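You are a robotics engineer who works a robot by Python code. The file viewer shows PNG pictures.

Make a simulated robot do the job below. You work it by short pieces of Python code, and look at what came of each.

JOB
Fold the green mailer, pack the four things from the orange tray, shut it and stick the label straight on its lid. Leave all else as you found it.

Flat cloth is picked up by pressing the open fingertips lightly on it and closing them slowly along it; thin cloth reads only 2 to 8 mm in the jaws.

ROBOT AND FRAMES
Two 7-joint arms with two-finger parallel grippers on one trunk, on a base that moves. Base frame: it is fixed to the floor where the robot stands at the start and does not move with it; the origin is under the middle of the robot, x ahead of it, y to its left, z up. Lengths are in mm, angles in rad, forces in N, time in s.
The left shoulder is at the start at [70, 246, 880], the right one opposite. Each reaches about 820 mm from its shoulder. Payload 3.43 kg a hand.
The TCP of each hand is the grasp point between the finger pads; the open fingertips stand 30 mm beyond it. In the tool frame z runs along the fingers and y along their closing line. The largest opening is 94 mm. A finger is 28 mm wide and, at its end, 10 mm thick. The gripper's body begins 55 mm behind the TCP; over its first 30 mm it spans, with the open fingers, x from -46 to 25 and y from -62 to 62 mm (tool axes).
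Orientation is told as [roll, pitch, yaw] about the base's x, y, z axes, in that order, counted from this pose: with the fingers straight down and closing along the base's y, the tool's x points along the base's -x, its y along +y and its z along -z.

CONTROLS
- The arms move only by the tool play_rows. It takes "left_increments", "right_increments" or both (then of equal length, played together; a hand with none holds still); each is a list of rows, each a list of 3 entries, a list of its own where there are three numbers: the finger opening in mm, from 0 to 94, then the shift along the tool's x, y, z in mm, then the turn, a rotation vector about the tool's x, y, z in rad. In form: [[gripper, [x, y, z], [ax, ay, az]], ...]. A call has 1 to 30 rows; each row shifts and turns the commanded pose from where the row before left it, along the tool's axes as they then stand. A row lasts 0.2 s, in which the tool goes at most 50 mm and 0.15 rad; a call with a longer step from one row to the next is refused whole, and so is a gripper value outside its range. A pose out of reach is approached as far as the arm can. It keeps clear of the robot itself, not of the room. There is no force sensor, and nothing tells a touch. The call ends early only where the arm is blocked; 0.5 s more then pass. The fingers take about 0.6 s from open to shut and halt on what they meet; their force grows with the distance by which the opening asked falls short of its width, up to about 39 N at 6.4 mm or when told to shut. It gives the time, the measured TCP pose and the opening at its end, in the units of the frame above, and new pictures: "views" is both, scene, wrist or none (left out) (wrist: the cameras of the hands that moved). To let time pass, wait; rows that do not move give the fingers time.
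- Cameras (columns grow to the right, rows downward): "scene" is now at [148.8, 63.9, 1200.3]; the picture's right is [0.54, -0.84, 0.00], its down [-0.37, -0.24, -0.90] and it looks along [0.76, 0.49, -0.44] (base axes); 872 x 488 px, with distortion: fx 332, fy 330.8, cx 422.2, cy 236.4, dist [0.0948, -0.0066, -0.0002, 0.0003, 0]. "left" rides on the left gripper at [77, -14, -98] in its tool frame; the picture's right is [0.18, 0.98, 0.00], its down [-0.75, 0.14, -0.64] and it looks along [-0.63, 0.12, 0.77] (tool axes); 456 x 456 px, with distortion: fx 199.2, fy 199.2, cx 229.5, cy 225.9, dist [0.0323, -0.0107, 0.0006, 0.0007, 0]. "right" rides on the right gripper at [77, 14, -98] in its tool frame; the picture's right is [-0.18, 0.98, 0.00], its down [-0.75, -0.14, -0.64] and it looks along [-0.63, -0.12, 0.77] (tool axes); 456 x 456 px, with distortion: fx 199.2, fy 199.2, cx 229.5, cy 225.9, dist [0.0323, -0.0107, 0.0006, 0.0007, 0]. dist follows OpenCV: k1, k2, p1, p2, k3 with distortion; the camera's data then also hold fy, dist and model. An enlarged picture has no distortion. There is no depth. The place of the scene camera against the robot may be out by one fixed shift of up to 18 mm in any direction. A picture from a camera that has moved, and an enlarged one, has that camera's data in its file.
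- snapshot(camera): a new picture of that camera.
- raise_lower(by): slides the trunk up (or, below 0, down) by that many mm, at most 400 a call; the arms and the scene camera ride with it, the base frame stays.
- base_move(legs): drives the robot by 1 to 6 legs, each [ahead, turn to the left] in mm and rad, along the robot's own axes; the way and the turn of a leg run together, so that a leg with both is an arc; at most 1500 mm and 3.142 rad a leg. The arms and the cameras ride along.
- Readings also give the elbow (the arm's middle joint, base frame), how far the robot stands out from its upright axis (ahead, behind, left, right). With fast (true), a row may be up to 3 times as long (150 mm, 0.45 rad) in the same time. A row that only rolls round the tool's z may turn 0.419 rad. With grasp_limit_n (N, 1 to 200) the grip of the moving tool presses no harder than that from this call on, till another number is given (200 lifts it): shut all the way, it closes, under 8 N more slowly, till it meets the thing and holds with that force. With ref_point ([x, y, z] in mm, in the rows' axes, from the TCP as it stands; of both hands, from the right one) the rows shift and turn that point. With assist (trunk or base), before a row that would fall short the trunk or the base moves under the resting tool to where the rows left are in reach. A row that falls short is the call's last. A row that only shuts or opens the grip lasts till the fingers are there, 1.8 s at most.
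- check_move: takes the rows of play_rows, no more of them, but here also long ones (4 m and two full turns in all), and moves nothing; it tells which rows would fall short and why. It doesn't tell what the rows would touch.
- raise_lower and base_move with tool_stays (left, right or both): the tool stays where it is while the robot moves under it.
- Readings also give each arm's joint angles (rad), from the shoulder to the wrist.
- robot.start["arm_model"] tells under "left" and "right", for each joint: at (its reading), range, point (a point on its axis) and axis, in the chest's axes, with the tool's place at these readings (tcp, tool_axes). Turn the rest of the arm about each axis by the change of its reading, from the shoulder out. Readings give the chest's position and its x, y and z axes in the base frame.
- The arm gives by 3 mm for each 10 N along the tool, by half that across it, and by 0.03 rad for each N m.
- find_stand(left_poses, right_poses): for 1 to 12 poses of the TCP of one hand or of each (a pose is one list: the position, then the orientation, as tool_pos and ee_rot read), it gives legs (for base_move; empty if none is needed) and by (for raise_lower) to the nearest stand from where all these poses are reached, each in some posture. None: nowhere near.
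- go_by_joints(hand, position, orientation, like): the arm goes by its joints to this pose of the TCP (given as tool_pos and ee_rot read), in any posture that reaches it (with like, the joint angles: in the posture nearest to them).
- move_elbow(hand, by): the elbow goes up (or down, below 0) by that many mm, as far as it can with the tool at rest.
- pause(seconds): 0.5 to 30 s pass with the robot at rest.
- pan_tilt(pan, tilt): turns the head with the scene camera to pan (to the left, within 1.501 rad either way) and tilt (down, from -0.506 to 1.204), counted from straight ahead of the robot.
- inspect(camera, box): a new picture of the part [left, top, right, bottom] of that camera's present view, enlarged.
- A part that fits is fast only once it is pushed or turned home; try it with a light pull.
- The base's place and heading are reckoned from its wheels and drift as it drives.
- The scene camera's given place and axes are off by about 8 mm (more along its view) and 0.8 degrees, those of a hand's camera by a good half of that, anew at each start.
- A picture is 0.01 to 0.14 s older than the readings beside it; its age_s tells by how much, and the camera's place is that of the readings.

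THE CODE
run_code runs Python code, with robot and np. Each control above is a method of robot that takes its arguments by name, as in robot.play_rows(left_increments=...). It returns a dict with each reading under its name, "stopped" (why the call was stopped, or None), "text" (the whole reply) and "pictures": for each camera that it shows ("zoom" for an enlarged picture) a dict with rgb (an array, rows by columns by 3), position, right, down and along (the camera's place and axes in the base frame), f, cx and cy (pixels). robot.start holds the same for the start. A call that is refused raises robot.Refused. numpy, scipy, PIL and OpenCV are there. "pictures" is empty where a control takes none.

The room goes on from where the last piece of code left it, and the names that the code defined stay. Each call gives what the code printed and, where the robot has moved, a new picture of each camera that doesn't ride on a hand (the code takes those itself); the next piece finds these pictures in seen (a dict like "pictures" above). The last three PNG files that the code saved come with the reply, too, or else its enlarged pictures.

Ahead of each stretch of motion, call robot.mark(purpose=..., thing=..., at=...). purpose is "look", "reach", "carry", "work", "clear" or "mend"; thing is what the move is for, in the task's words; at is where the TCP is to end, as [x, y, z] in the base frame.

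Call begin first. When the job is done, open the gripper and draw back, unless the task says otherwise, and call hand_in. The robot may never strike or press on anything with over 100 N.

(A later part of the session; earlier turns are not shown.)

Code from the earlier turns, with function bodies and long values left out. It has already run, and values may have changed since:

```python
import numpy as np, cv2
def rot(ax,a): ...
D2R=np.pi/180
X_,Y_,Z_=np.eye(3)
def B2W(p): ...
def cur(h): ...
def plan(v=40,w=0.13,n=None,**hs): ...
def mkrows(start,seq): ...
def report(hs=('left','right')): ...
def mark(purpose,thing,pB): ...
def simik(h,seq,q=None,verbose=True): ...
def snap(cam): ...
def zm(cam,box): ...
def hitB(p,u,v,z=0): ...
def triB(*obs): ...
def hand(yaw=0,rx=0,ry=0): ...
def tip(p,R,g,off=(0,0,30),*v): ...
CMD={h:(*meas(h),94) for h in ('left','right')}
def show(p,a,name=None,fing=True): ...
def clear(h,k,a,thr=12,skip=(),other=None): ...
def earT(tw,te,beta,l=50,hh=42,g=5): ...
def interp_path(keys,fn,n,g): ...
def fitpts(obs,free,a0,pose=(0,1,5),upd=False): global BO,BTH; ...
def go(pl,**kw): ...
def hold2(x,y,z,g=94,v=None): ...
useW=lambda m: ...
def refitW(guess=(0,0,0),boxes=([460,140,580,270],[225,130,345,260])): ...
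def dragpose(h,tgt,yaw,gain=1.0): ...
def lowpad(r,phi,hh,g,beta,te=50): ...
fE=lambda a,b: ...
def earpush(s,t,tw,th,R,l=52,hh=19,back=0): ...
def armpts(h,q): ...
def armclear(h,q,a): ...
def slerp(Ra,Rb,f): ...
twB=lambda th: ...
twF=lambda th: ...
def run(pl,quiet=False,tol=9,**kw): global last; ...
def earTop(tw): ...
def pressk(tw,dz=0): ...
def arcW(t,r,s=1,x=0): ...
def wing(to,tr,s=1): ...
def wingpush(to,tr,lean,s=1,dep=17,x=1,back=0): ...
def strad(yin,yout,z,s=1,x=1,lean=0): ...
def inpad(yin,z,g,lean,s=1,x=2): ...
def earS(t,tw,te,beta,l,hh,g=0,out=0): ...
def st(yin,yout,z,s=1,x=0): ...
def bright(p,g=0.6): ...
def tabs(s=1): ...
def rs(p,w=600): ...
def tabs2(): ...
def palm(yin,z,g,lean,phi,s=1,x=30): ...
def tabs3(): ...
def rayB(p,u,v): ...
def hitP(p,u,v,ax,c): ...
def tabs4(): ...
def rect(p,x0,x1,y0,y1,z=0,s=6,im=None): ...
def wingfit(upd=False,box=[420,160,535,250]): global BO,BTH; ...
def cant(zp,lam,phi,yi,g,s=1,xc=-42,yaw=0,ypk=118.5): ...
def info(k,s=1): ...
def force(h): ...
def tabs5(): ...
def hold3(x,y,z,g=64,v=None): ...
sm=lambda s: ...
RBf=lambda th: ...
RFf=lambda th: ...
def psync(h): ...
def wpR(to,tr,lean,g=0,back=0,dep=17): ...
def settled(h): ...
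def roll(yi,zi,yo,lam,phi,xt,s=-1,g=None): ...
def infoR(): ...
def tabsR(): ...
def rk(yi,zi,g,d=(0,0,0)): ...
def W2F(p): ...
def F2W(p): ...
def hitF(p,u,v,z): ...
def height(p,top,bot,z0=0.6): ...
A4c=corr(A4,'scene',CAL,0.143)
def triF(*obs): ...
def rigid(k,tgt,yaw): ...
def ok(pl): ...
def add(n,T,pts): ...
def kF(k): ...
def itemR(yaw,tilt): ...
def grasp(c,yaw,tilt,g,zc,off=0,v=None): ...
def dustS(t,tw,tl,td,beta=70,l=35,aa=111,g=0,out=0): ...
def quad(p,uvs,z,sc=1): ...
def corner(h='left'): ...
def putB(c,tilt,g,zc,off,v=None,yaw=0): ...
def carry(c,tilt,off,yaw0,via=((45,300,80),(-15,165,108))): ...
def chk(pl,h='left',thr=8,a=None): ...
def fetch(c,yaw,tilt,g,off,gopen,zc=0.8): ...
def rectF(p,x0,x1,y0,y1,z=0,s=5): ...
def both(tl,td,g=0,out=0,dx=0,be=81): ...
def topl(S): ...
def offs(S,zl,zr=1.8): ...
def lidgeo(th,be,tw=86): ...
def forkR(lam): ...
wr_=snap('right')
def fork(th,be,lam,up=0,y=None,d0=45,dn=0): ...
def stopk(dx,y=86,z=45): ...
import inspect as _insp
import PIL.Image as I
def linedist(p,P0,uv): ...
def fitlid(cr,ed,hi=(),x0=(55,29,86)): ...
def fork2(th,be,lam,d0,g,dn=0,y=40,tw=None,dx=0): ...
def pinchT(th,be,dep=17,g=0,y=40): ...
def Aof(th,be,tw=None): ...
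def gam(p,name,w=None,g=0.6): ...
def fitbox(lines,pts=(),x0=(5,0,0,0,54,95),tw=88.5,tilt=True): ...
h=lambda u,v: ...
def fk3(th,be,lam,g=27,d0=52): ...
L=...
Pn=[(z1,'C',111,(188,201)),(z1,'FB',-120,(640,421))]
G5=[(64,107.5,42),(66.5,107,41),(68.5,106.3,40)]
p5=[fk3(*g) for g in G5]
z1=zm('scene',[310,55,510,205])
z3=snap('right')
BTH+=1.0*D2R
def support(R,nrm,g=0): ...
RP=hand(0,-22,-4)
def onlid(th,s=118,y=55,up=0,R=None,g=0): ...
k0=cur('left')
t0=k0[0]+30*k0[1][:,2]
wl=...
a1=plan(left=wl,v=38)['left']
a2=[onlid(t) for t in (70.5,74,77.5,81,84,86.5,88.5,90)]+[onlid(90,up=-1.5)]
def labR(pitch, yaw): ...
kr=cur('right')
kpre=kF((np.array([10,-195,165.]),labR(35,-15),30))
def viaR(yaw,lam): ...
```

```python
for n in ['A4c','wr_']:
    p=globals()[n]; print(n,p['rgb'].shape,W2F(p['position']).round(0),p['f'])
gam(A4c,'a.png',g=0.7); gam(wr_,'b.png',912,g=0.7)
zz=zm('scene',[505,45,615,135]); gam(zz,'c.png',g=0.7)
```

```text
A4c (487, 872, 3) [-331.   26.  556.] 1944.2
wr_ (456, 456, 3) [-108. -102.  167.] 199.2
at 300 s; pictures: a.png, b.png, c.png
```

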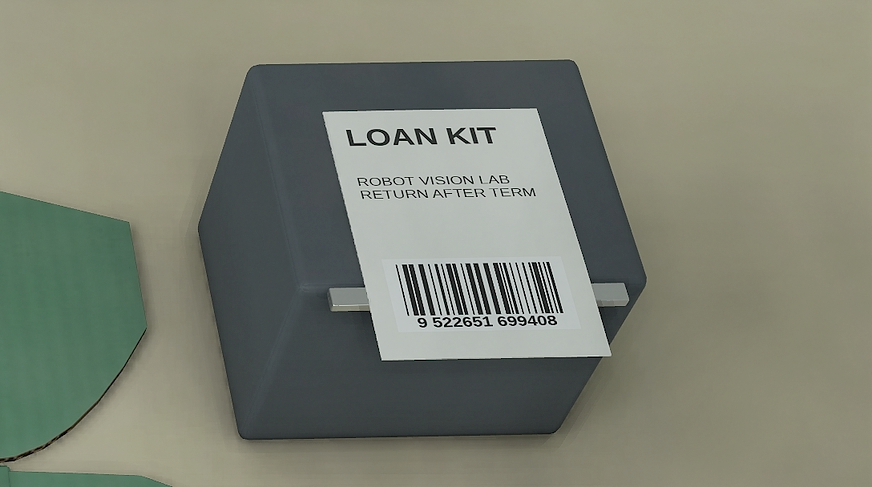

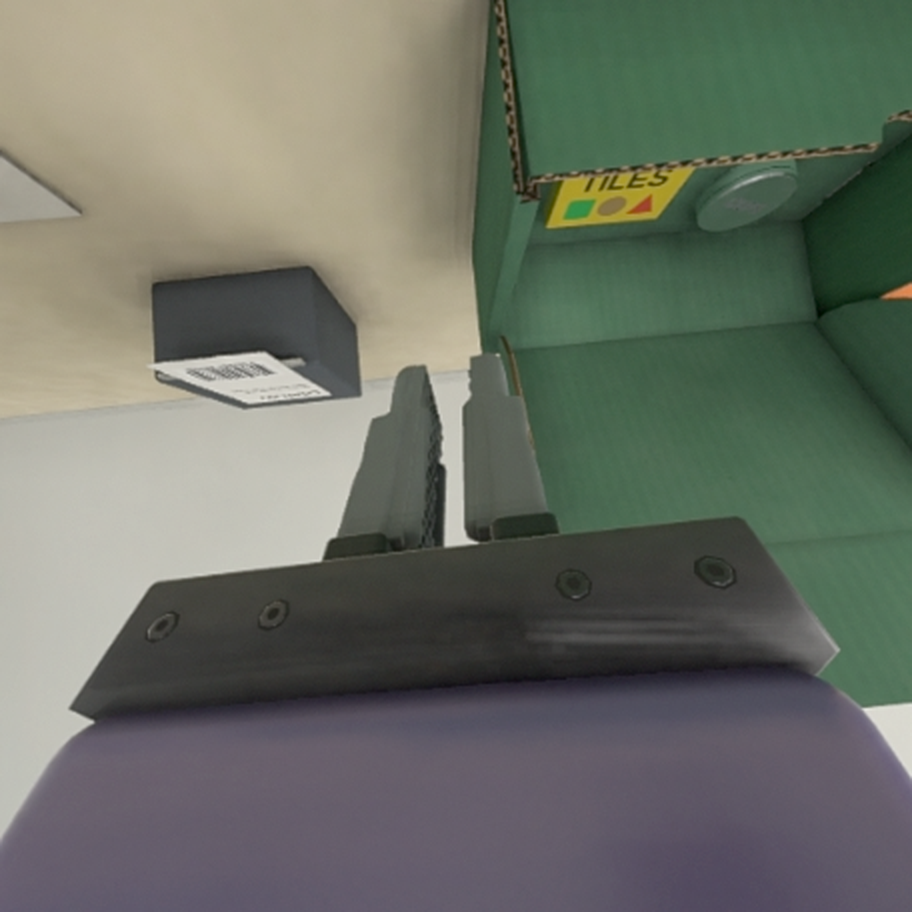

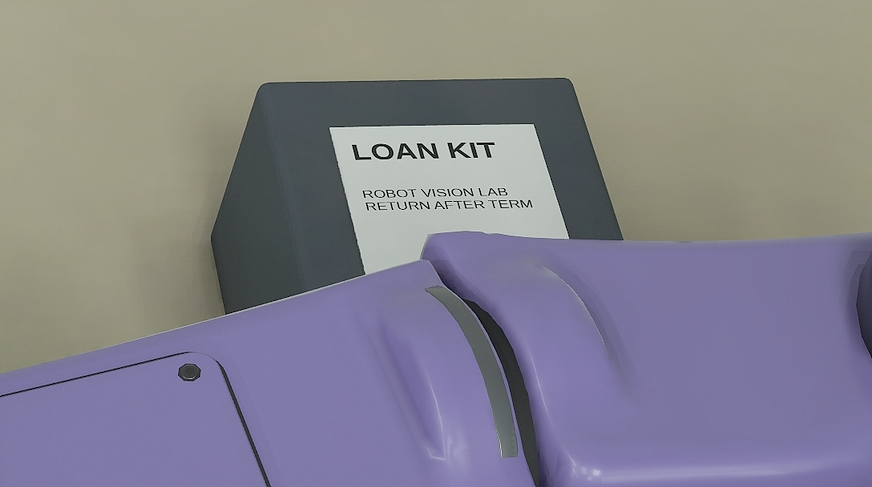

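```python
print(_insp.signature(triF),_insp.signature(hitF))
pairs={'FL':((382,360),(265,351)),'FR':((611,356),(147,367)),'BL':((322.5,112),(331,397)),'BR':((537,109),(244,408)),'barL':((331,306),(304,362)),'botFL':((241,439),(310,266)),'botFR':((556,434),(152,283))}
for n,(a,b) in pairs.items():
    try: print(n,triF((A4c,*a),(wr_,b[0]/2,b[1]/2)))
    except Exception as e:
        try: print(n,triF([(A4c,*a),(wr_,b[0]/2,b[1]/2)]))
        except Exception as e2: print('err',e,e2); break
```

```text
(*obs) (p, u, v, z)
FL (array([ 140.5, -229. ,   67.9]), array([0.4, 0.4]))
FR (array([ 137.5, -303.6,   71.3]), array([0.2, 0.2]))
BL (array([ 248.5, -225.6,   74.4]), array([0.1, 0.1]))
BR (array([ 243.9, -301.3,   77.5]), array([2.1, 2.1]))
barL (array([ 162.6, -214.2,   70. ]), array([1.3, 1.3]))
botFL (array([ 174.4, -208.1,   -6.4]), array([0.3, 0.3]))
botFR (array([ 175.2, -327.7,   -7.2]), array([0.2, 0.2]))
at 300 s; pictures: none, as the robot has not moved
```

```python
kpre=kF((np.array([58,-215,102.]),labR(15,-14),22))
wr=[(kr[0]+[-20,0,4],kr[1],27),(np.array([-135,5,125.]),viaR(118,40),27),(np.array([-125,-75,150.]),viaR(165,45),26),(np.array([-90,-175,145.]),viaR(215,58),24),kpre]
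b=plan(right=wr,v=40,w=0.145)['right']; print(len(b))
left=a1+a2; nh=len(a1)
right=[kr]*nh+b
N=max(len(left),len(right)); left=left+[left[-1]]*(N-len(left)); right=right+[right[-1]]*(N-len(right))
pl={'left':left,'right':right}; print(N,ok(pl))
ths=[67]*(nh-1)+[68,70.5,74,77.5,81,84,86.5,88.5,90]+[90]*40
Qr=simik('right',right); Ql=simik('left',left)
for i in range(N):
    a=Aof(ths[i],106-(ths[i]-67)*0.7)
    cr=[x for x in clear('right',right[i],a,thr=25,other=left[i])]; cl=[x for x in clear('left',left[i],a,thr=8,other=right[i])]
    print(i,right[i][0].round(0),armclear('right',Qr[i],a),cr,'|',cl)
kg=kF((np.array([128,-260,73.]),labR(5,-13),16)); kp=(np.array([-66,0,110.]),rot(Z_,0)@kF((np.zeros(3),labR(15,-13),0))[1],0)
seq=b+plan(right=[kg])['right'][-3:] if False else b+[(kpre[0]*(1-t)+kg[0]*t,slerp(kpre[1],kg[1],t),16) for t in (.33,.66,1)]+[(kg[0]*(1-t)+kp[0]*t+[-60*np.sin(np.pi*t),0,50*np.sin(np.pi*t)],slerp(kg[1],kp[1],t),0) for t in np.linspace(.2,1,5)]
print(robot.check_move(right_increments=mkrows(CMD['right'],seq[1::2] if len(seq)>30 else seq))['text'])
Q=simik('right',seq); print(np.round(Q[-8:],2)); print([armclear('right',q,Aof(90,90)) for q in Q[-8:]]); print(clear('right',kg,Aof(90,90),thr=30))
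```

```text
23
29 True
right maxerr 0.016 maxstep 0.19 q [ 1.68  0.94  0.88  2.29 -2.67 -1.84 -2.07] elbowB [-290. -497.  316.]
left maxerr 0.001 maxstep 0.25 q [ 1.99  0.66  0.96  1.78 -0.82 -0.98  1.11] elbowB [-258.  376.  399.]
0 [-99.  41.  98.] ('board', 72) ['f+/F 13', 'f+/T 22', 'f-/F 11', 'f-/lid 20', 'f-/T 0'] | []
1 [-99.  41.  98.] ('board', 72) ['f+/F 13', 'f+/T 22', 'f-/F 11', 'f-/lid 20', 'f-/T 0'] | []
2 [-99.  41.  98.] ('board', 72) ['f+/F 13', 'f+/T 22', 'f-/F 11', 'f-/lid 20', 'f-/T 0'] | []
3 [-99.  41.  98.] ('board', 72) ['f+/F 13', 'f+/T 22', 'f-/F 11', 'f-/lid 20', 'f-/T 0', 'otherhand 60'] | []
4 [-99.  41.  98.] ('board', 72) ['f+/F 13', 'f+/T 22', 'f-/F 11', 'f-/lid 20', 'f-/T 0', 'otherhand 33'] | []
5 [-99.  41.  98.] ('board', 72) ['f+/F 13', 'f+/T 22', 'f-/F 11', 'f-/lid 17', 'f-/T 0', 'otherhand 20'] | ['f+/lid 0', 'f-/lid 4', 'otherhand 20']
6 [-124.   40.  105.] ('board', 75) ['f-/F 23', 'f-/T 19', 'otherhand 9'] | ['f+/lid 0', 'f-/lid 4', 'otherhand 9']
7 [-130.   32.  112.] ('board', 76) ['f-/T 24', 'otherhand 7'] | ['f+/lid 0', 'f-/lid 4', 'otherhand 7']
8 [-134.   19.  119.] ('board', 76) ['f-/lid 25', 'otherhand 6'] | ['f+/lid 0', 'f-/lid 5', 'otherhand 6']
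9 [-135.    6.  125.] ('board', 78) ['otherhand 7'] | ['f+/lid 1', 'f-/lid 5', 'otherhand 7']
10 [-135.   -6.  130.] ('board', 81) ['otherhand 13'] | ['f+/lid 1', 'f-/lid 5', 'otherhand 13']
11 [-134.  -19.  136.] ('board', 86) ['otherhand 21'] | ['f+/lid 1', 'f-/lid 5', 'otherhand 21']
12 [-132.  -32.  141.] ('board', 91) ['otherhand 32'] | ['f+/lid 1', 'f-/lid 5']
13 [-130.  -47.  146.] ('board', 97) ['otherhand 45'] | ['f+/lid 1', 'f-/lid 5']
14 [-127.  -61.  149.] ('board', 103) ['otherhand 60'] | ['f+/lid 0', 'f-/lid 3']
15 [-125.  -76.  150.] ('board', 110) [] | ['f+/lid 0', 'f-/lid 3']
16 [-121.  -91.  150.] ('board', 117) [] | ['f+/lid 0', 'f-/lid 3']
17 [-117. -107.  149.] ('board', 125) [] | ['f+/lid 0', 'f-/lid 3']
18 [-111. -123.  149.] ('board', 134) [] | ['f+/lid 0', 'f-/lid 3']
19 [-105. -140.  148.] ('board', 146) [] | ['f+/lid 0', 'f-/lid 3']
20 [ -99. -156.  147.] ('board', 152) [] | ['f+/lid 0', 'f-/lid 3']
21 [ -92. -170.  145.] ('board', 149) [] | ['f+/lid 0', 'f-/lid 3']
22 [ -86. -184.  144.] ('board', 146) [] | ['f+/lid 0', 'f-/lid 3']
23 [ -79. -197.  140.] ('board', 143) [] | ['f+/lid 0', 'f-/lid 3']
24 [ -73. -209.  134.] ('board', 136) [] | ['f+/lid 0', 'f-/lid 3']
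25 [ -66. -221.  128.] ('board', 127) [] | ['f+/lid 0', 'f-/lid 3']
26 [ -58. -232.  120.] ('board', 117) [] | ['f+/lid 0', 'f-/lid 3']
27 [ -51. -243.  111.] ('board', 106) [] | ['f+/lid 0', 'f-/lid 3']
28 [ -43. -253.  102.] ('board', 93) [] | ['f+/lid 0', 'f-/lid 3']
every row is in reach
right maxerr 0.016 maxstep 0.29 q [ 1.45  0.1   1.21  1.86 -2.01 -2.45 -1.74] elbowB [-194. -275.  270.]
[[ 1.67  0.93  0.84  2.2  -2.78 -1.77 -2.05]
 [ 1.78  0.82  0.67  2.09 -2.81 -1.74 -1.9 ]
 [ 1.83  0.69  0.52  1.97 -2.81 -1.73 -1.73]
 [ 1.84  0.7   0.67  2.21 -2.59 -1.98 -1.78]
 [ 1.73  0.64  0.9   2.32 -2.32 -2.26 -1.75]
 [ 1.58  0.49  1.1   2.27 -2.09 -2.51 -1.68]
 [ 1.48  0.3   1.2   2.1  -1.99 -2.58 -1.67]
 [ 1.45  0.1   1.21  1.86 -2.01 -2.45 -1.74]]
[('board', 68), ('board', 42), ('board', 17), ('board', 87), ('board', 122), ('board', 93), ('board', 68), ('board', 73)]
['f+/disp 3', 'f-/disp 10', 'body/table 23', 'wrist/board 23']
at 300 s; pictures: scene
```

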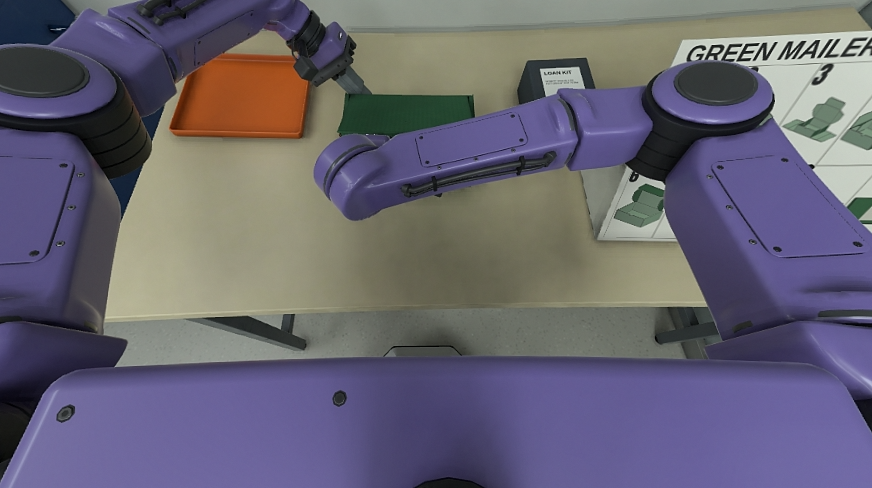

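```python
RP=hand(-35,-26,-4)
wl=[tip(t0+[10,3,30],slerp(k0[1],RP,0.1),0),tip([85,82,112],slerp(k0[1],RP,0.35),0),tip([30,70,138],slerp(k0[1],RP,0.7),0),onlid(67,up=10,y=58),onlid(68,y=58)]
a1=plan(left=wl,v=36)['left']
a2=[onlid(t,y=58) for t in (70.5,74,77.5,81,84,86.5,88.5,90)]+[onlid(90,up=-1.5,y=58)]
kpre=kF((np.array([58,-212,102.]),labR(15,-18),22))
wr=[(kr[0]+[-20,-4,3],kr[1],27),(np.array([-135,-5,122.]),viaR(116,42),27),(np.array([-125,-85,148.]),viaR(165,46),26),(np.array([-90,-175,143.]),viaR(215,58),24),kpre]
b=plan(right=wr,v=40,w=0.147)['right']; print(len(a1),len(b))
left=a1+a2; nh=len(a1)
right=[kr]*nh+b
N=max(len(left),len(right)); left=left+[left[-1]]*(N-len(left)); right=right+[right[-1]]*(N-len(right))
pl={'left':left,'right':right}; print(N,ok(pl))
ths=[67]*(nh-1)+[68,70.5,74,77.5,81,84,86.5,88.5,90]+[90]*40
Qr=simik('right',right); Ql=simik('left',left)
for i in range(N):
    a=Aof(ths[i],106-(ths[i]-67)*0.7)
    cr=[x for x in clear('right',right[i],a,thr=20,other=left[i])]; cl=[x for x in clear('left',left[i],a,thr=12,other=right[i])]
    if i<16 or cr: print(i,right[i][0].round(0),armclear('right',Qr[i],a),cr,'|',left[i][0].round(0),cl)
```

```text
6 22
28 True
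right maxerr 0.012 maxstep 0.19 q [ 1.71  0.86  0.86  2.27 -2.52 -1.97 -1.95] elbowB [-273. -480.  323.]
left maxerr 0.001 maxstep 0.24 q [ 1.86  0.77  1.12  1.79 -0.88 -1.04  0.51] elbowB [-266.  399.  367.]
0 [-99.  41.  98.] ('board', 72) ['f+/F 13', 'f-/F 11', 'f-/lid 20', 'f-/T 0'] | [106. 103. 102.] ['f+/lid 12']
1 [-99.  41.  98.] ('board', 72) ['f+/F 13', 'f-/F 11', 'f-/lid 20', 'f-/T 0'] | [ 90.  99. 133.] []
2 [-99.  41.  98.] ('board', 72) ['f+/F 13', 'f-/F 11', 'f-/lid 20', 'f-/T 0'] | [ 65.  92. 153.] []
3 [-99.  41.  98.] ('board', 72) ['f+/F 13', 'f-/F 11', 'f-/lid 20', 'f-/T 0'] | [ 31.  85. 164.] []
4 [-99.  41.  98.] ('board', 72) ['f+/F 13', 'f-/F 11', 'f-/lid 20', 'f-/T 0', 'otherhand 56'] | [ -5.  75. 166.] []
5 [-99.  41.  98.] ('board', 72) ['f+/F 13', 'f-/F 11', 'f-/lid 17', 'f-/T 0', 'otherhand 28'] | [-29.  71. 155.] ['f+/lid 2', 'f-/lid 3', 'otherhand 28']
6 [-124.   32.  104.] ('board', 73) ['f-/T 20', 'otherhand 40'] | [-31.  71. 150.] ['f+/lid 1', 'f-/lid 3']
7 [-131.   20.  111.] ('board', 74) ['otherhand 41'] | [-34.  71. 143.] ['f+/lid 1', 'f-/lid 3']
8 [-134.    5.  118.] ('board', 76) ['otherhand 46'] | [-36.  71. 136.] ['f+/lid 1', 'f-/lid 3']
9 [-135.   -9.  124.] ('board', 80) ['otherhand 53'] | [-38.  71. 128.] ['f+/lid 1', 'f-/lid 3']
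10 [-134.  -22.  129.] ('board', 86) [] | [-39.  71. 122.] ['f+/lid 1', 'f-/lid 4']
11 [-133.  -36.  135.] ('board', 92) [] | [-40.  71. 116.] ['f+/lid 1', 'f-/lid 4']
12 [-131.  -49.  141.] ('board', 98) [] | [-41.  71. 112.] ['f+/lid 1', 'f-/lid 4']
13 [-129.  -63.  145.] ('board', 105) [] | [-41.  71. 109.] ['f+/lid 1', 'f-/lid 4']
14 [-126.  -77.  148.] ('board', 112) [] | [-41.  71. 107.] ['f+/lid 0', 'f-/lid 3']
15 [-124.  -91.  148.] ('board', 120) [] | [-41.  71. 107.] ['f+/lid 0', 'f-/lid 3']
at 300 s; pictures: scene
```

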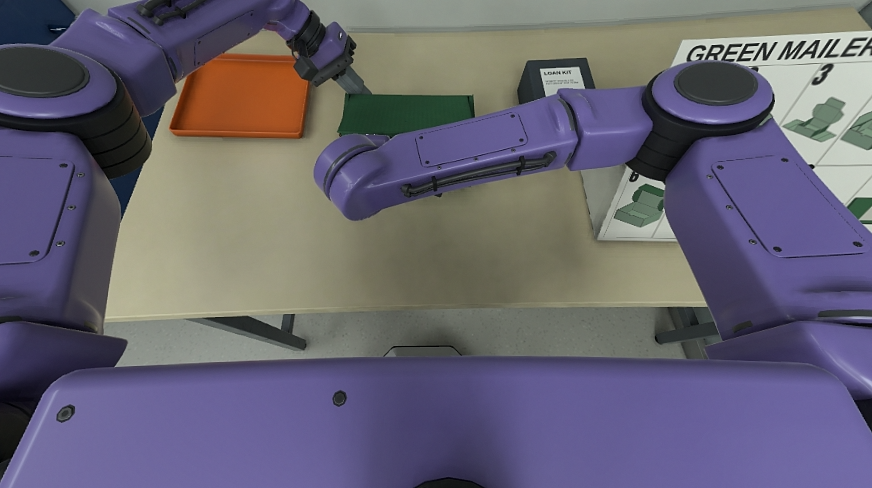

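```python
mark('work','press the mailer lid shut',left[-1][0])
go(pl)
print(force('left'))
z1=zm('scene',[310,55,510,205]); gam(z1,'z1.png'); show(z1,Aof(90,90),'z2.png')
pr=snap('right'); gam(pr,'z3.png',912,g=0.8); pl_=snap('left')
```

```text
t 307.0
left B [-40.8  72.2 115.1] dev [-0.   1.   7.7] rdev [-0.006, -0.015, 0.002] gap 0.1 q [1.878, 0.785, 1.129, 1.808, -0.876, -1.047, 0.513]
right B [ -46.  -249.3   99.7] dev [-2.8  0.6 -1.8] rdev [-0.002, -0.012, 0.003] gap 22.4 q [1.785, 0.806, 0.784, 2.278, -2.468, -1.993, -1.874]
(array([ 2., -4., 29.]), 30)
at 307 s; pictures: scene, z1.png, z2.png, z3.png
```

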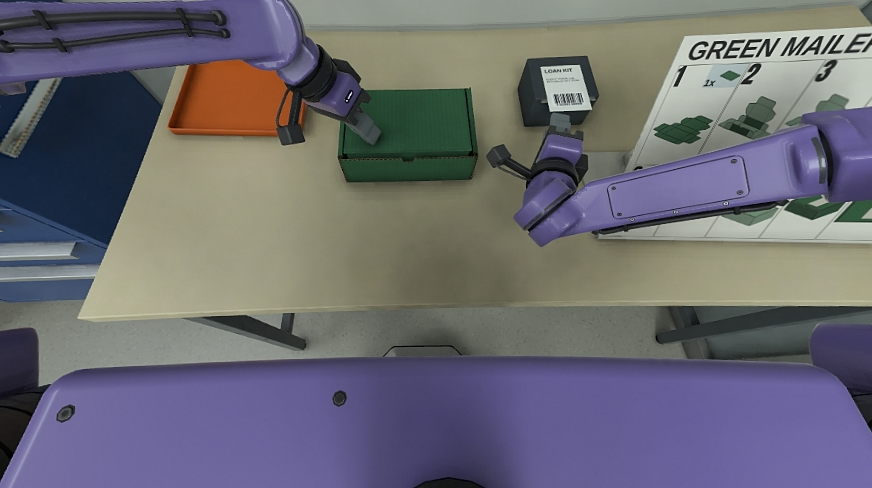

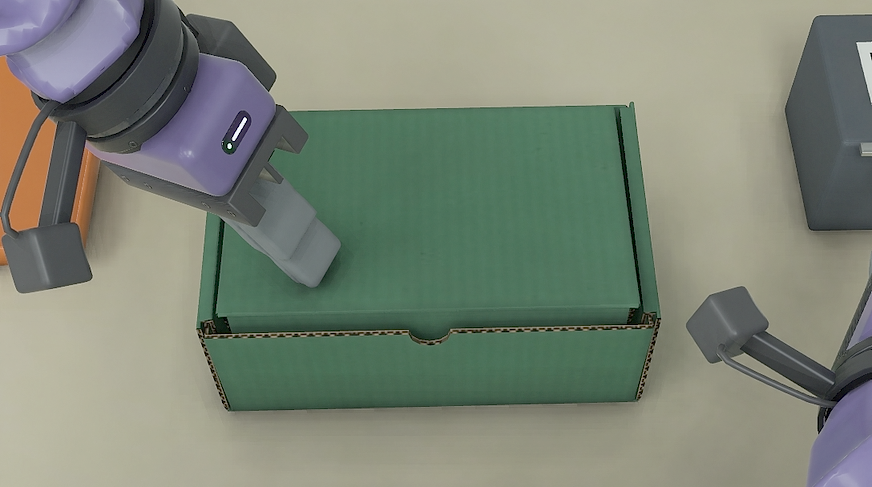

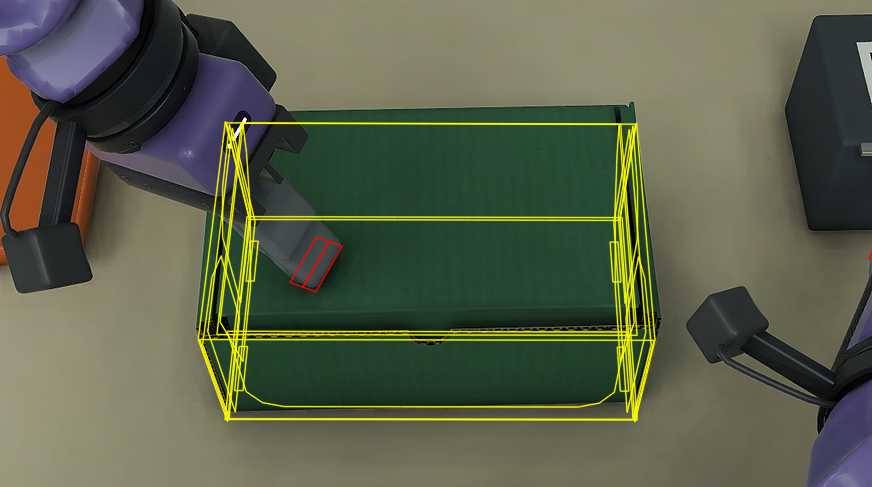

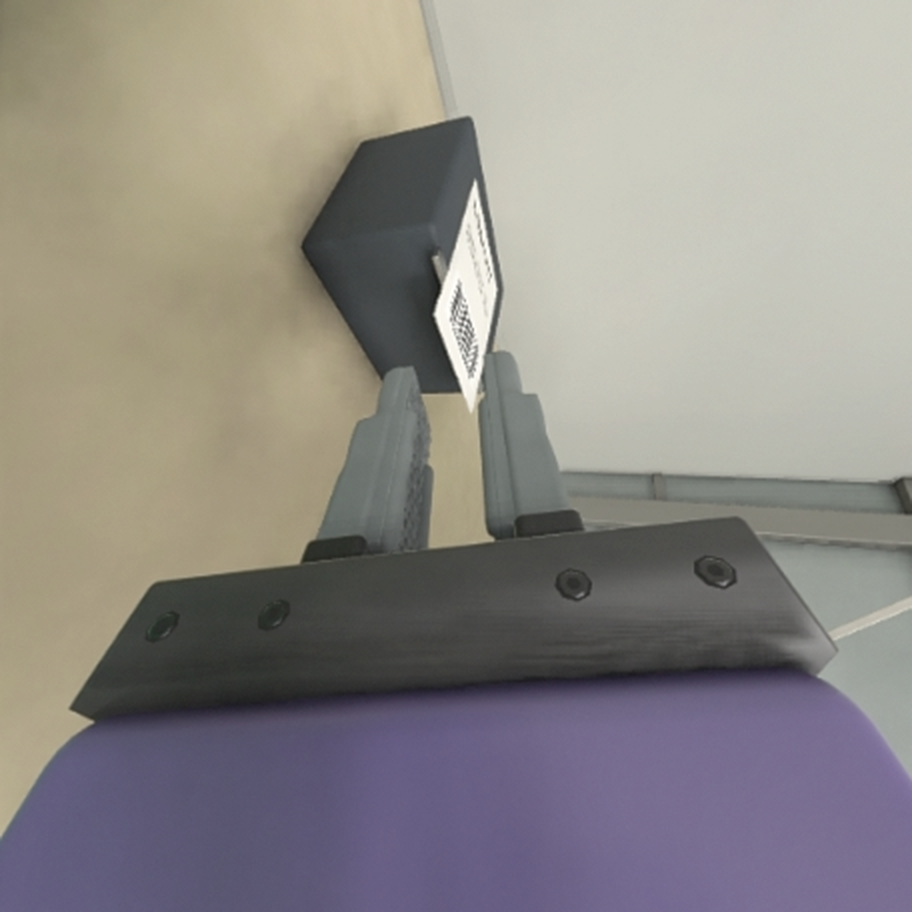

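```python
gam(pl_,'l1.png',912)
z5=zm('scene',[330,135,410,190]); gam(z5,'z5.png')
z6=zm('scene',[430,130,490,185]); gam(z6,'z6.png')
L=[(z1,'H',(320,111)),(z1,'H',(600,106)),(z1,'FT',(300,335)),(z1,'FT',(560,328)),(z1,'FB',(300,410)),(z1,'FB',(560,404))]
Pn=[(z1,'C',111,(215,316)),(z1,'C',-111,(640,305)),(z1,'FB',121,(226,410)),(z1,'FB',-121,(640,401)),(z1,'FT',121,(198,335)),(z1,'FT',-121,(659,324))]
xf=fitbox(L,Pn,x0=(8,0,1,0,88,92),tilt=False)
```

```text
tx,ty,yaw,pitch,th,be [ 8.   3.7  1.8 -0.  86.9 89.7] res [ 0.2 -0.2 -2.3 -1.9  2.   1.6  0.2 -0.3 -0.   0.2  1.3  3.1 -1.8  2.2  0.7 -1.  -1.  -1.   0.1 -0.1]
C [[-62.3, -87.1, 83.7], [-67.9, 84.8, 83.7]]
E [[-67.0, -87.2, 13.2], [-72.6, 84.7, 13.2]]
FTi [[-65.4, -87.2, 75.0], [-70.9, 84.7, 75.0]]
H [[90.6, -82.2, 76.0], [85.1, 89.7, 76.0]]
at 307 s; pictures: l1.png, z5.png, z6.png
```

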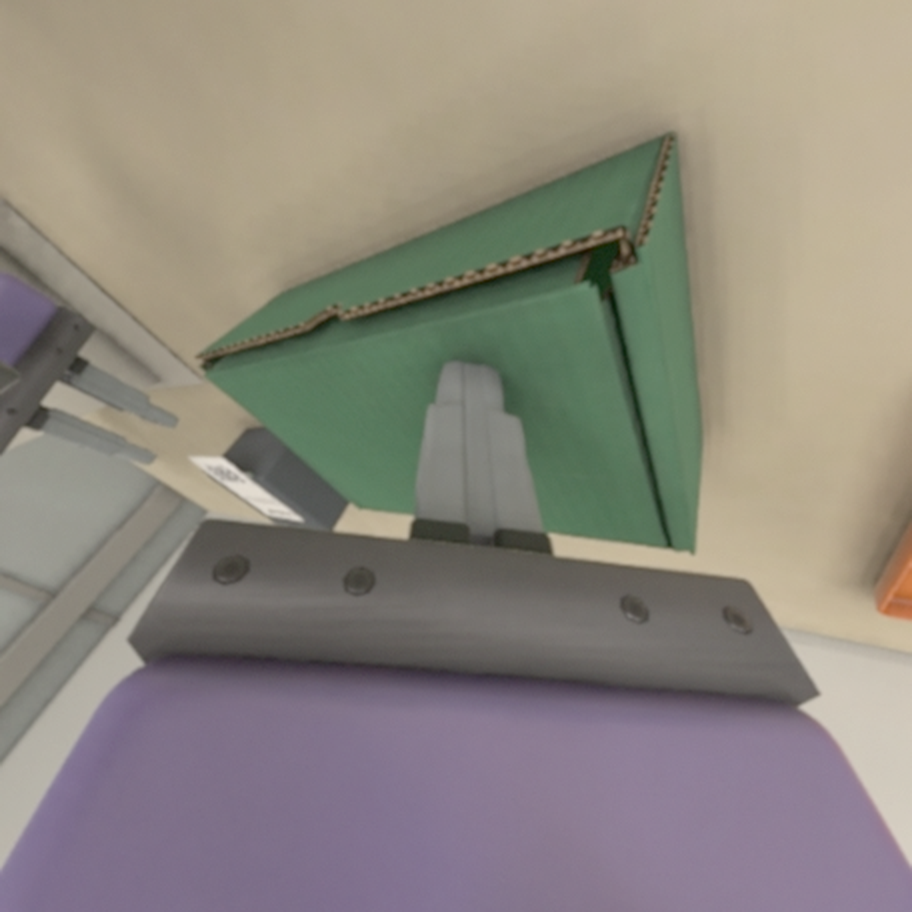

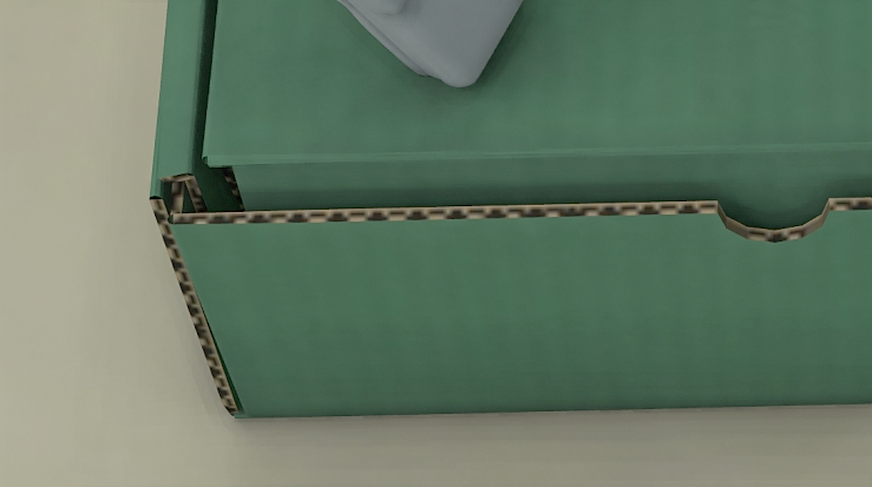

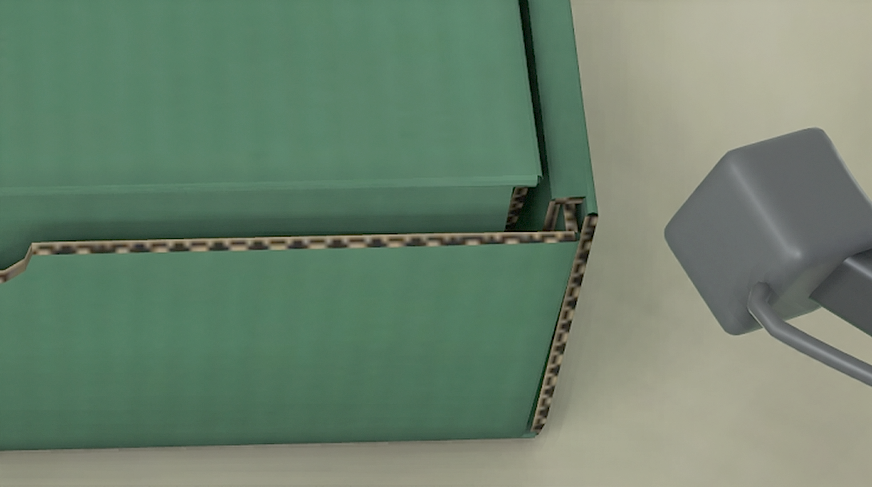

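```python
BO=B2W([8,1.3,0]); BTH+=1.8*D2R
z7=zm('left',[270,100,340,170]); gam(z7,'z7.png',912)
print(z7['rgb'].shape)
for n,a,b in [('lidFL',(205,160),(600,289)),('rollFL in',(193,177),(612,270)),('rollFL out',(165,180),(635,261)),('frontTL',(173,215),(622,231)),('botFL',(234,416),(672,133))]:
    print(n,triB((z5,*a),(pl_,b[0]/2,b[1]/2)))
for n,a,b in [('lidFR',(541,179),(208,372)),('frontTR',(576,234),(199,356))]:
    print(n,triB((z6,*a),(pl_,b[0]/2,b[1]/2)))
report()
```

```text
(456, 456, 3)
lidFL (array([-69.5, 111. ,  80.3]), [0.4, 0.4])
rollFL in (array([-71.9, 113.9,  77.6]), [0.0, 0.0])
rollFL out (array([-72.5, 119.4,  77.4]), [0.2, 0.2])
frontTL (array([-80.3, 117.5,  76.5]), [0.2, 0.2])
botFL (array([-75.3, 120.8,  -0.4]), [0.2, 0.2])
lidFR (array([ -72.5, -111.5,   81.6]), [0.9, 0.9])
frontTR (array([ -80.4, -118.6,   74.9]), [0.6, 0.6])
left B [-46.6  72.4 115.1] dev [0.  1.  7.7] rdev [-0.007, -0.015, 0.002] gap 0.1 q [1.878, 0.785, 1.129, 1.808, -0.876, -1.047, 0.513]
right B [ -61.8 -248.8   99.7] dev [-2.8  0.7 -1.8] rdev [-0.002, -0.012, 0.003] gap 22.4 q [1.785, 0.806, 0.784, 2.278, -2.468, -1.993, -1.874]
at 307 s; pictures: z7.png
```

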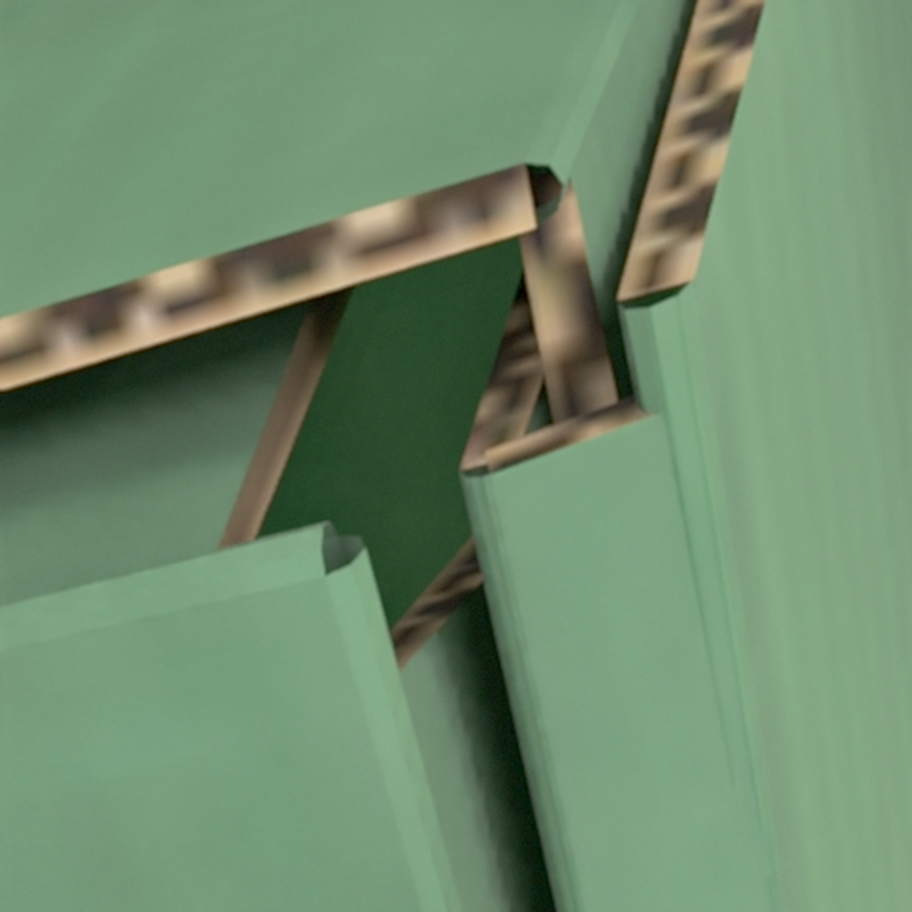

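```python
k=cur('left'); seq=[(k[0]+[0,0,-d],k[1],0) for d in (2.5,5,5)]
mark('work','press the mailer lid home',seq[-1][0])
go({'left':seq},tol=16); print(force('left'))
z5b=zm('scene',[330,135,410,190]); gam(z5b,'z5.png'); z7b=zm('left',[270,100,340,170]); gam(z7b,'z7.png',912); pl2=snap('left')
```

```text
t 307.8
left B [-46.8  72.4 114.9] dev [-0.2  1.1 12.5] rdev [-0.011, -0.02, 0.001] gap 0.1 q [1.876, 0.785, 1.127, 1.806, -0.88, -1.04, 0.508]
right B [ -62.4 -249.1  100.8] dev [-3.3  0.4 -0.7] rdev [-0.002, -0.012, 0.003] gap 22.4 q [1.785, 0.806, 0.782, 2.279, -2.468, -1.993, -1.873]
(array([  2., -10.,  49.]), 50)
at 308 s; pictures: scene, z5.png, z7.png
```

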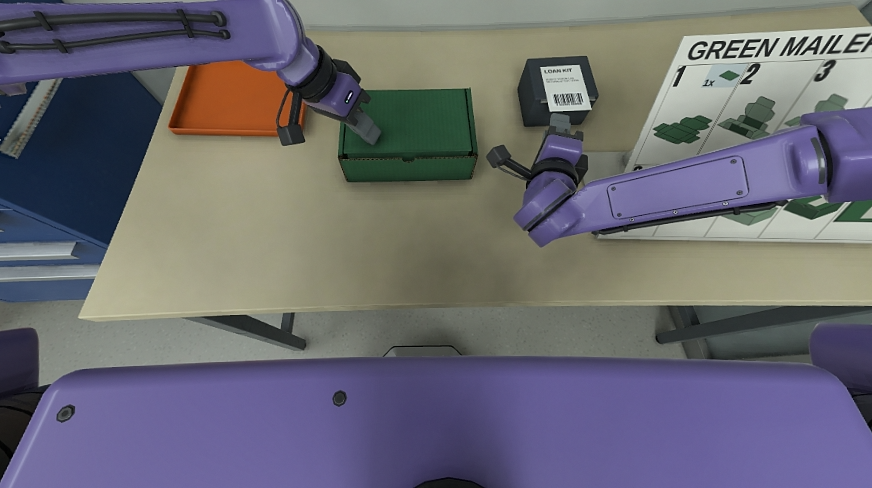

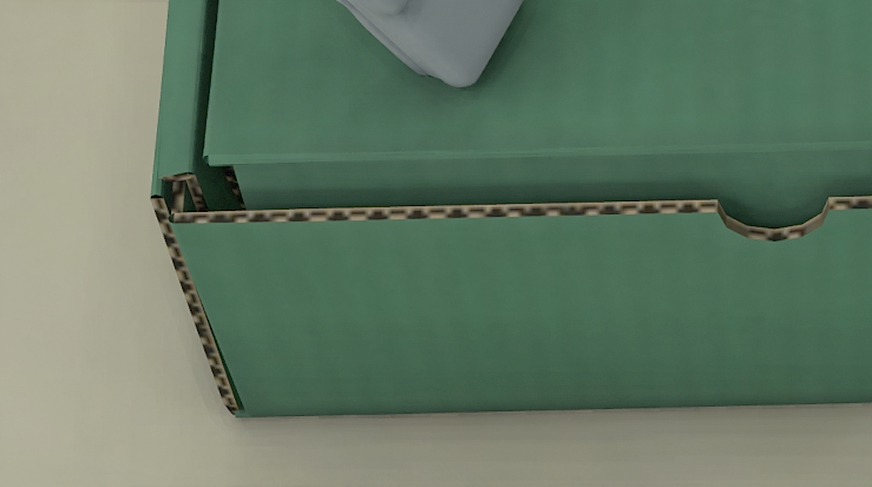

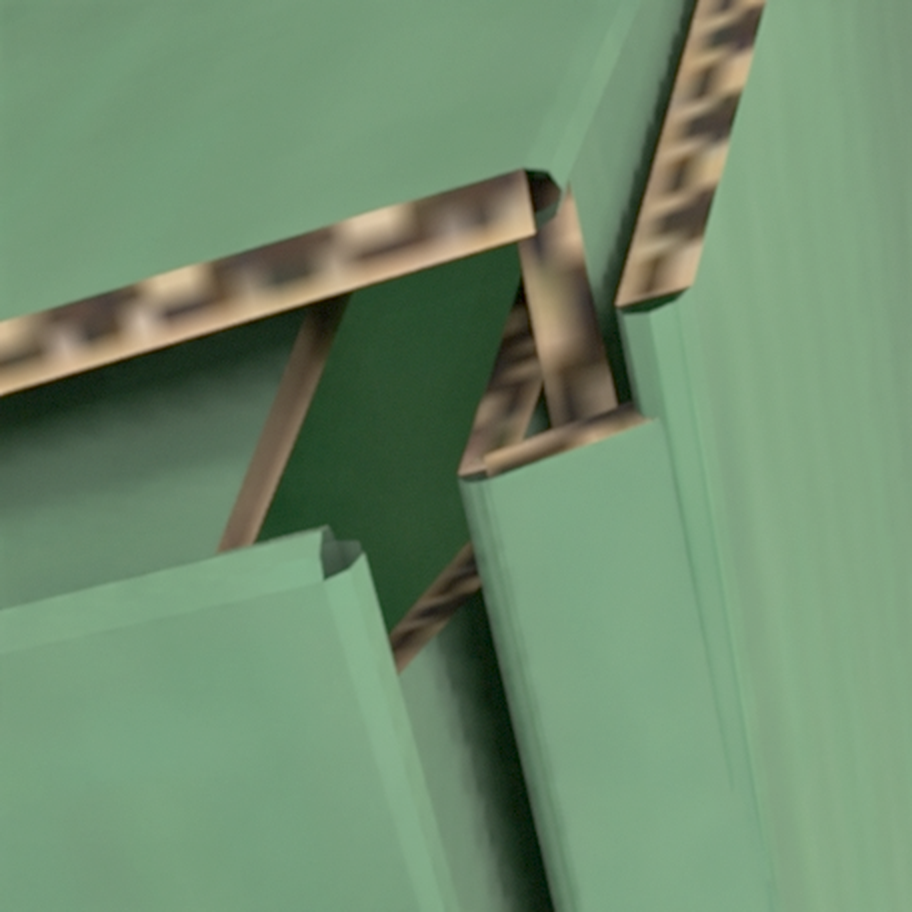

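```python
z8=zm('left',[310,245,370,305]); gam(z8,'z8.png',912)
z9=zm('scene',[440,75,490,115]); gam(z9,'z9.png')
z10=zm('left',[150,225,210,285]); gam(z10,'z10.png',912)
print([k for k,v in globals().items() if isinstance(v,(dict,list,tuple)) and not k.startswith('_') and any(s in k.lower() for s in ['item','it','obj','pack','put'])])
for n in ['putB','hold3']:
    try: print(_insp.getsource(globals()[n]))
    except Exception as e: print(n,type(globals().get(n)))
```

```text
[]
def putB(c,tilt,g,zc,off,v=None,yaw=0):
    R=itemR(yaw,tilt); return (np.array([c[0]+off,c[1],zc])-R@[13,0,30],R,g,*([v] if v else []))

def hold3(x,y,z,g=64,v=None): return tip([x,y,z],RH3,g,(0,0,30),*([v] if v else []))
at 308 s; pictures: z8.png, z9.png, z10.png
```

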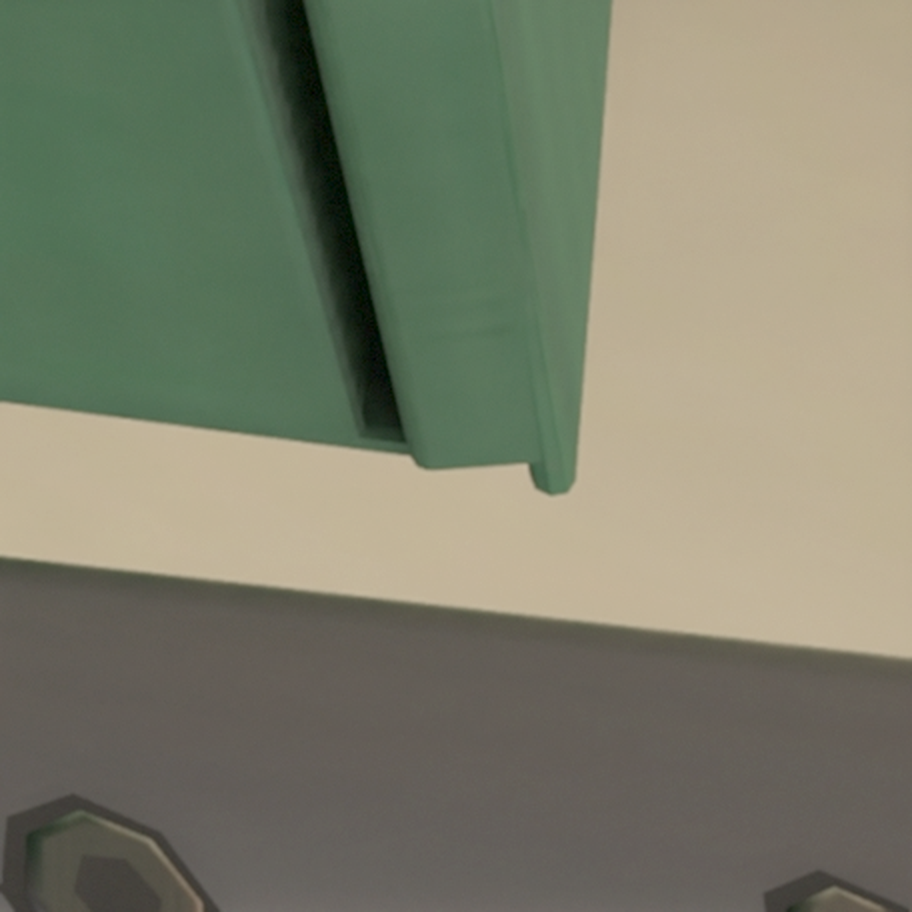

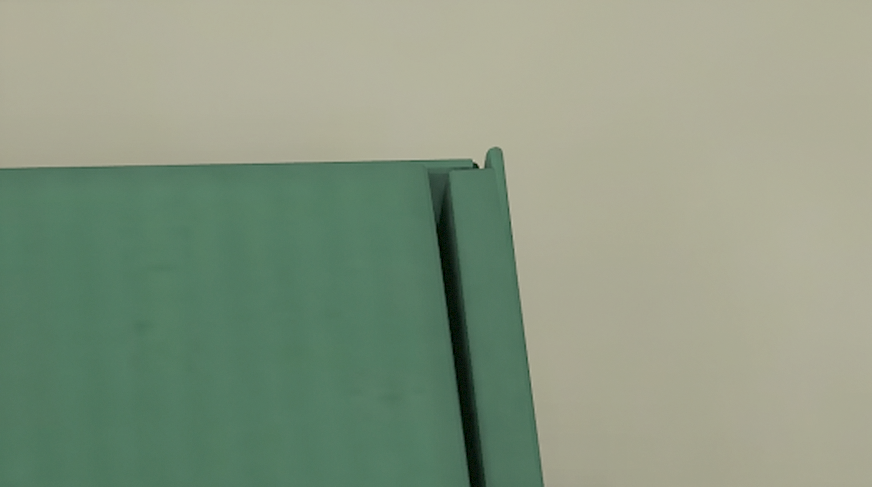

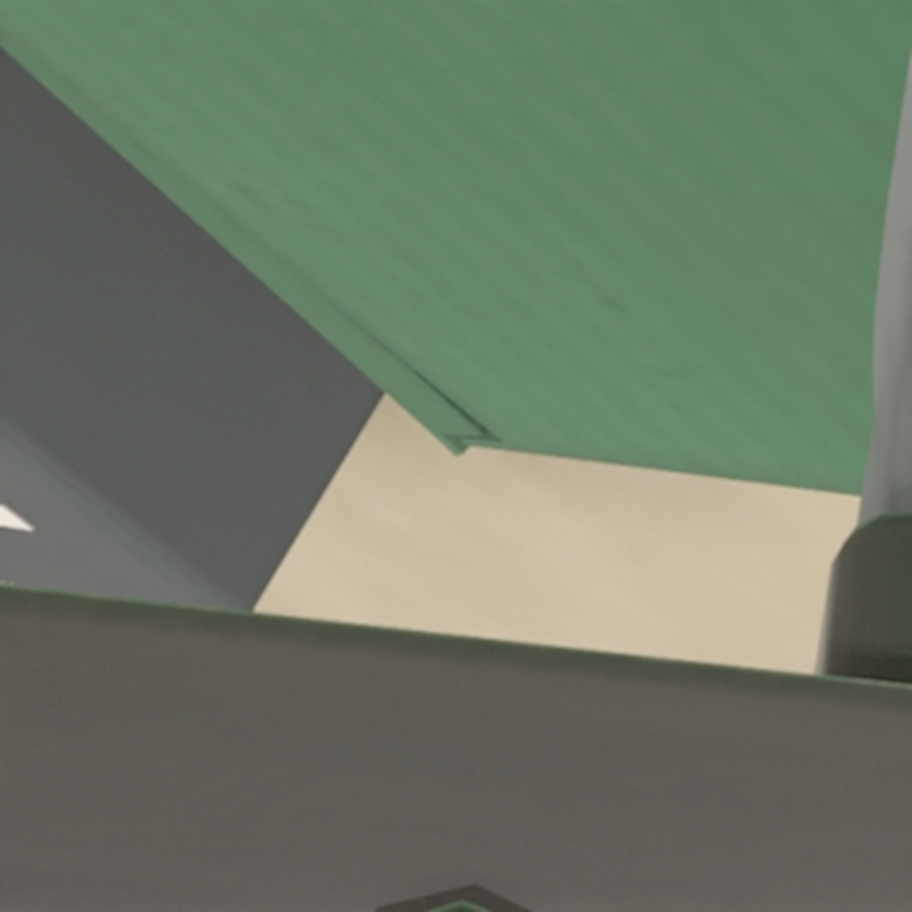

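```python
s=0.5
print('bead end R',triB((z9,495,149),(z10,460*s,452*s)), hitB(z9,495,149,76.5))
print('lid back R',triB((z9,428,167),(z10,497*s,441*s)), hitB(z9,428,167,76))
print('hinge sil',hitB(z9,300,163,75.7),hitB(z9,470,160,75.7), hitB(z8,100*s,414*s,75.7),hitB(z8,380*s,450*s,75.7))
print('roll back R',hitB(z9,450,171,77.5),'L',hitB(z8,420*s,466*s,77.5),'bead L',hitB(z8,552*s,492*s,76.5))
print('front: roll',hitB(z7b,470*s,478*s,77.5),'bead',hitB(z7b,650*s,303*s,76.5),'lid',hitB(z7b,340*s,560*s,80),'wall',hitB(z7b,520*s,205*s,75))
pics={k:v for k,v in globals().items() if isinstance(v,dict) and 'rgb' in v}
print(len(pics)); print([(k,v['rgb'].shape[1],int(v['f'])) for k,v in list(pics.items())[-70:]])
```

```text
bead end R (array([  82.9, -122. ,   77.1]), [1.2, 1.2]) [  81.85 -122.24   76.5 ]
lid back R (array([  78.2, -111.1,   77.9]), [1.0, 1.0]) [  78.84 -111.56   76.  ]
hinge sil [ 80.57 -91.72  75.7 ] [  80.49 -118.31   75.7 ] [86.15 94.7  75.7 ] [ 86.07 112.61  75.7 ]
roll back R [  76.22 -114.58   77.5 ] L [ 84.11 115.37  77.5 ] bead L [ 87.28 122.74  76.5 ]
front: roll [-69.67 115.42  77.5 ] bead [-74.34 122.83  76.5 ] lid [-68.8  110.44  80.  ] wall [-78.74 118.66  75.  ]
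74
[('ZB', 456, 463), ('Z1', 872, 953), ('Z2', 872, 1117), ('Z3', 872, 2309), ('R1', 456, 199), ('L1', 456, 199), ('ZL1', 456, 537), ('ZR1', 456, 510), ('Z4', 872, 1026), ('A1', 872, 1016), ('A3', 872, 1522), ('R2', 456, 199), ('L2', 456, 199), ('A4', 872, 1944), ('AR', 456, 481), ('AL', 456, 486), ('zz', 872, 1847), ('p0', 872, 1351), ('Sn', 872, 332), ('p', 456, 199), ('w', 456, 382), ('w1', 456, 367), ('w2', 456, 1139), ('p1_', 872, 1015), ('p2_', 872, 1016), ('p3_', 872, 1519), ('s0', 456, 199), ('s1', 456, 382), ('w0', 456, 359), ('ps', 872, 332), ('pa', 872, 753), ('pb', 872, 1180), ('pc', 872, 954), ('pb0', 872, 1180), ('z1', 872, 1106), ('z0', 456, 399), ('pz', 872, 1082), ('z2', 456, 507), ('pz2', 872, 5356), ('z3', 456, 199), ('z3b', 456, 681), ('z4', 456, 1014), ('pr', 456, 199), ('pt', 872, 1574), ('lt', 456, 617), ('rt', 456, 1145), ('pl_', 456, 199), ('big', 872, 2923), ('pw', 872, 951), ('pl2', 456, 199), ('ALc', 456, 486), ('A4c', 872, 1944), ('ARc', 456, 481), ('pu', 872, 1143), ('wz', 456, 382), ('wl_', 456, 199), ('wr_', 456, 199), ('pt2', 872, 1942), ('wf', 456, 513), ('pbx', 872, 1495), ('pt3', 872, 2535), ('pw2', 872, 887), ('z5', 872, 2958), ('z6', 872, 2971), ('z7', 456, 1311), ('z5b', 872, 2958), ('z7b', 456, 1311), ('z8', 456, 1527), ('z9', 872, 4188), ('z10', 456, 1518)]
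at 308 s; pictures: none, as the robot has not moved
```

```python
def sheet(names,fn,w=600,g=0.6,cols=2):
    ims=[]
    for n in names:
        p=globals()[n]; im=I.fromarray(np.clip((p['rgb']/255.)**g*255,0,255).astype('uint8')); ims.append(im.resize((w,int(w*im.size[1]/im.size[0]))))
    H=max(i.size[1] for i in ims); rows=(len(ims)+cols-1)//cols; S=I.new('RGB',(w*cols,H*rows))
    for j,im in enumerate(ims): S.paste(im,((j%cols)*w,(j//cols)*H))
    S.save(fn)
sheet(['pbx','pw2','pt3','pt2','pu','pw'],'a.png'); sheet(['wz','wf','wl_','lt','rt','z4'],'b.png',w=400,cols=3)
```

```text
at 308 s; pictures: a.png, b.png
```

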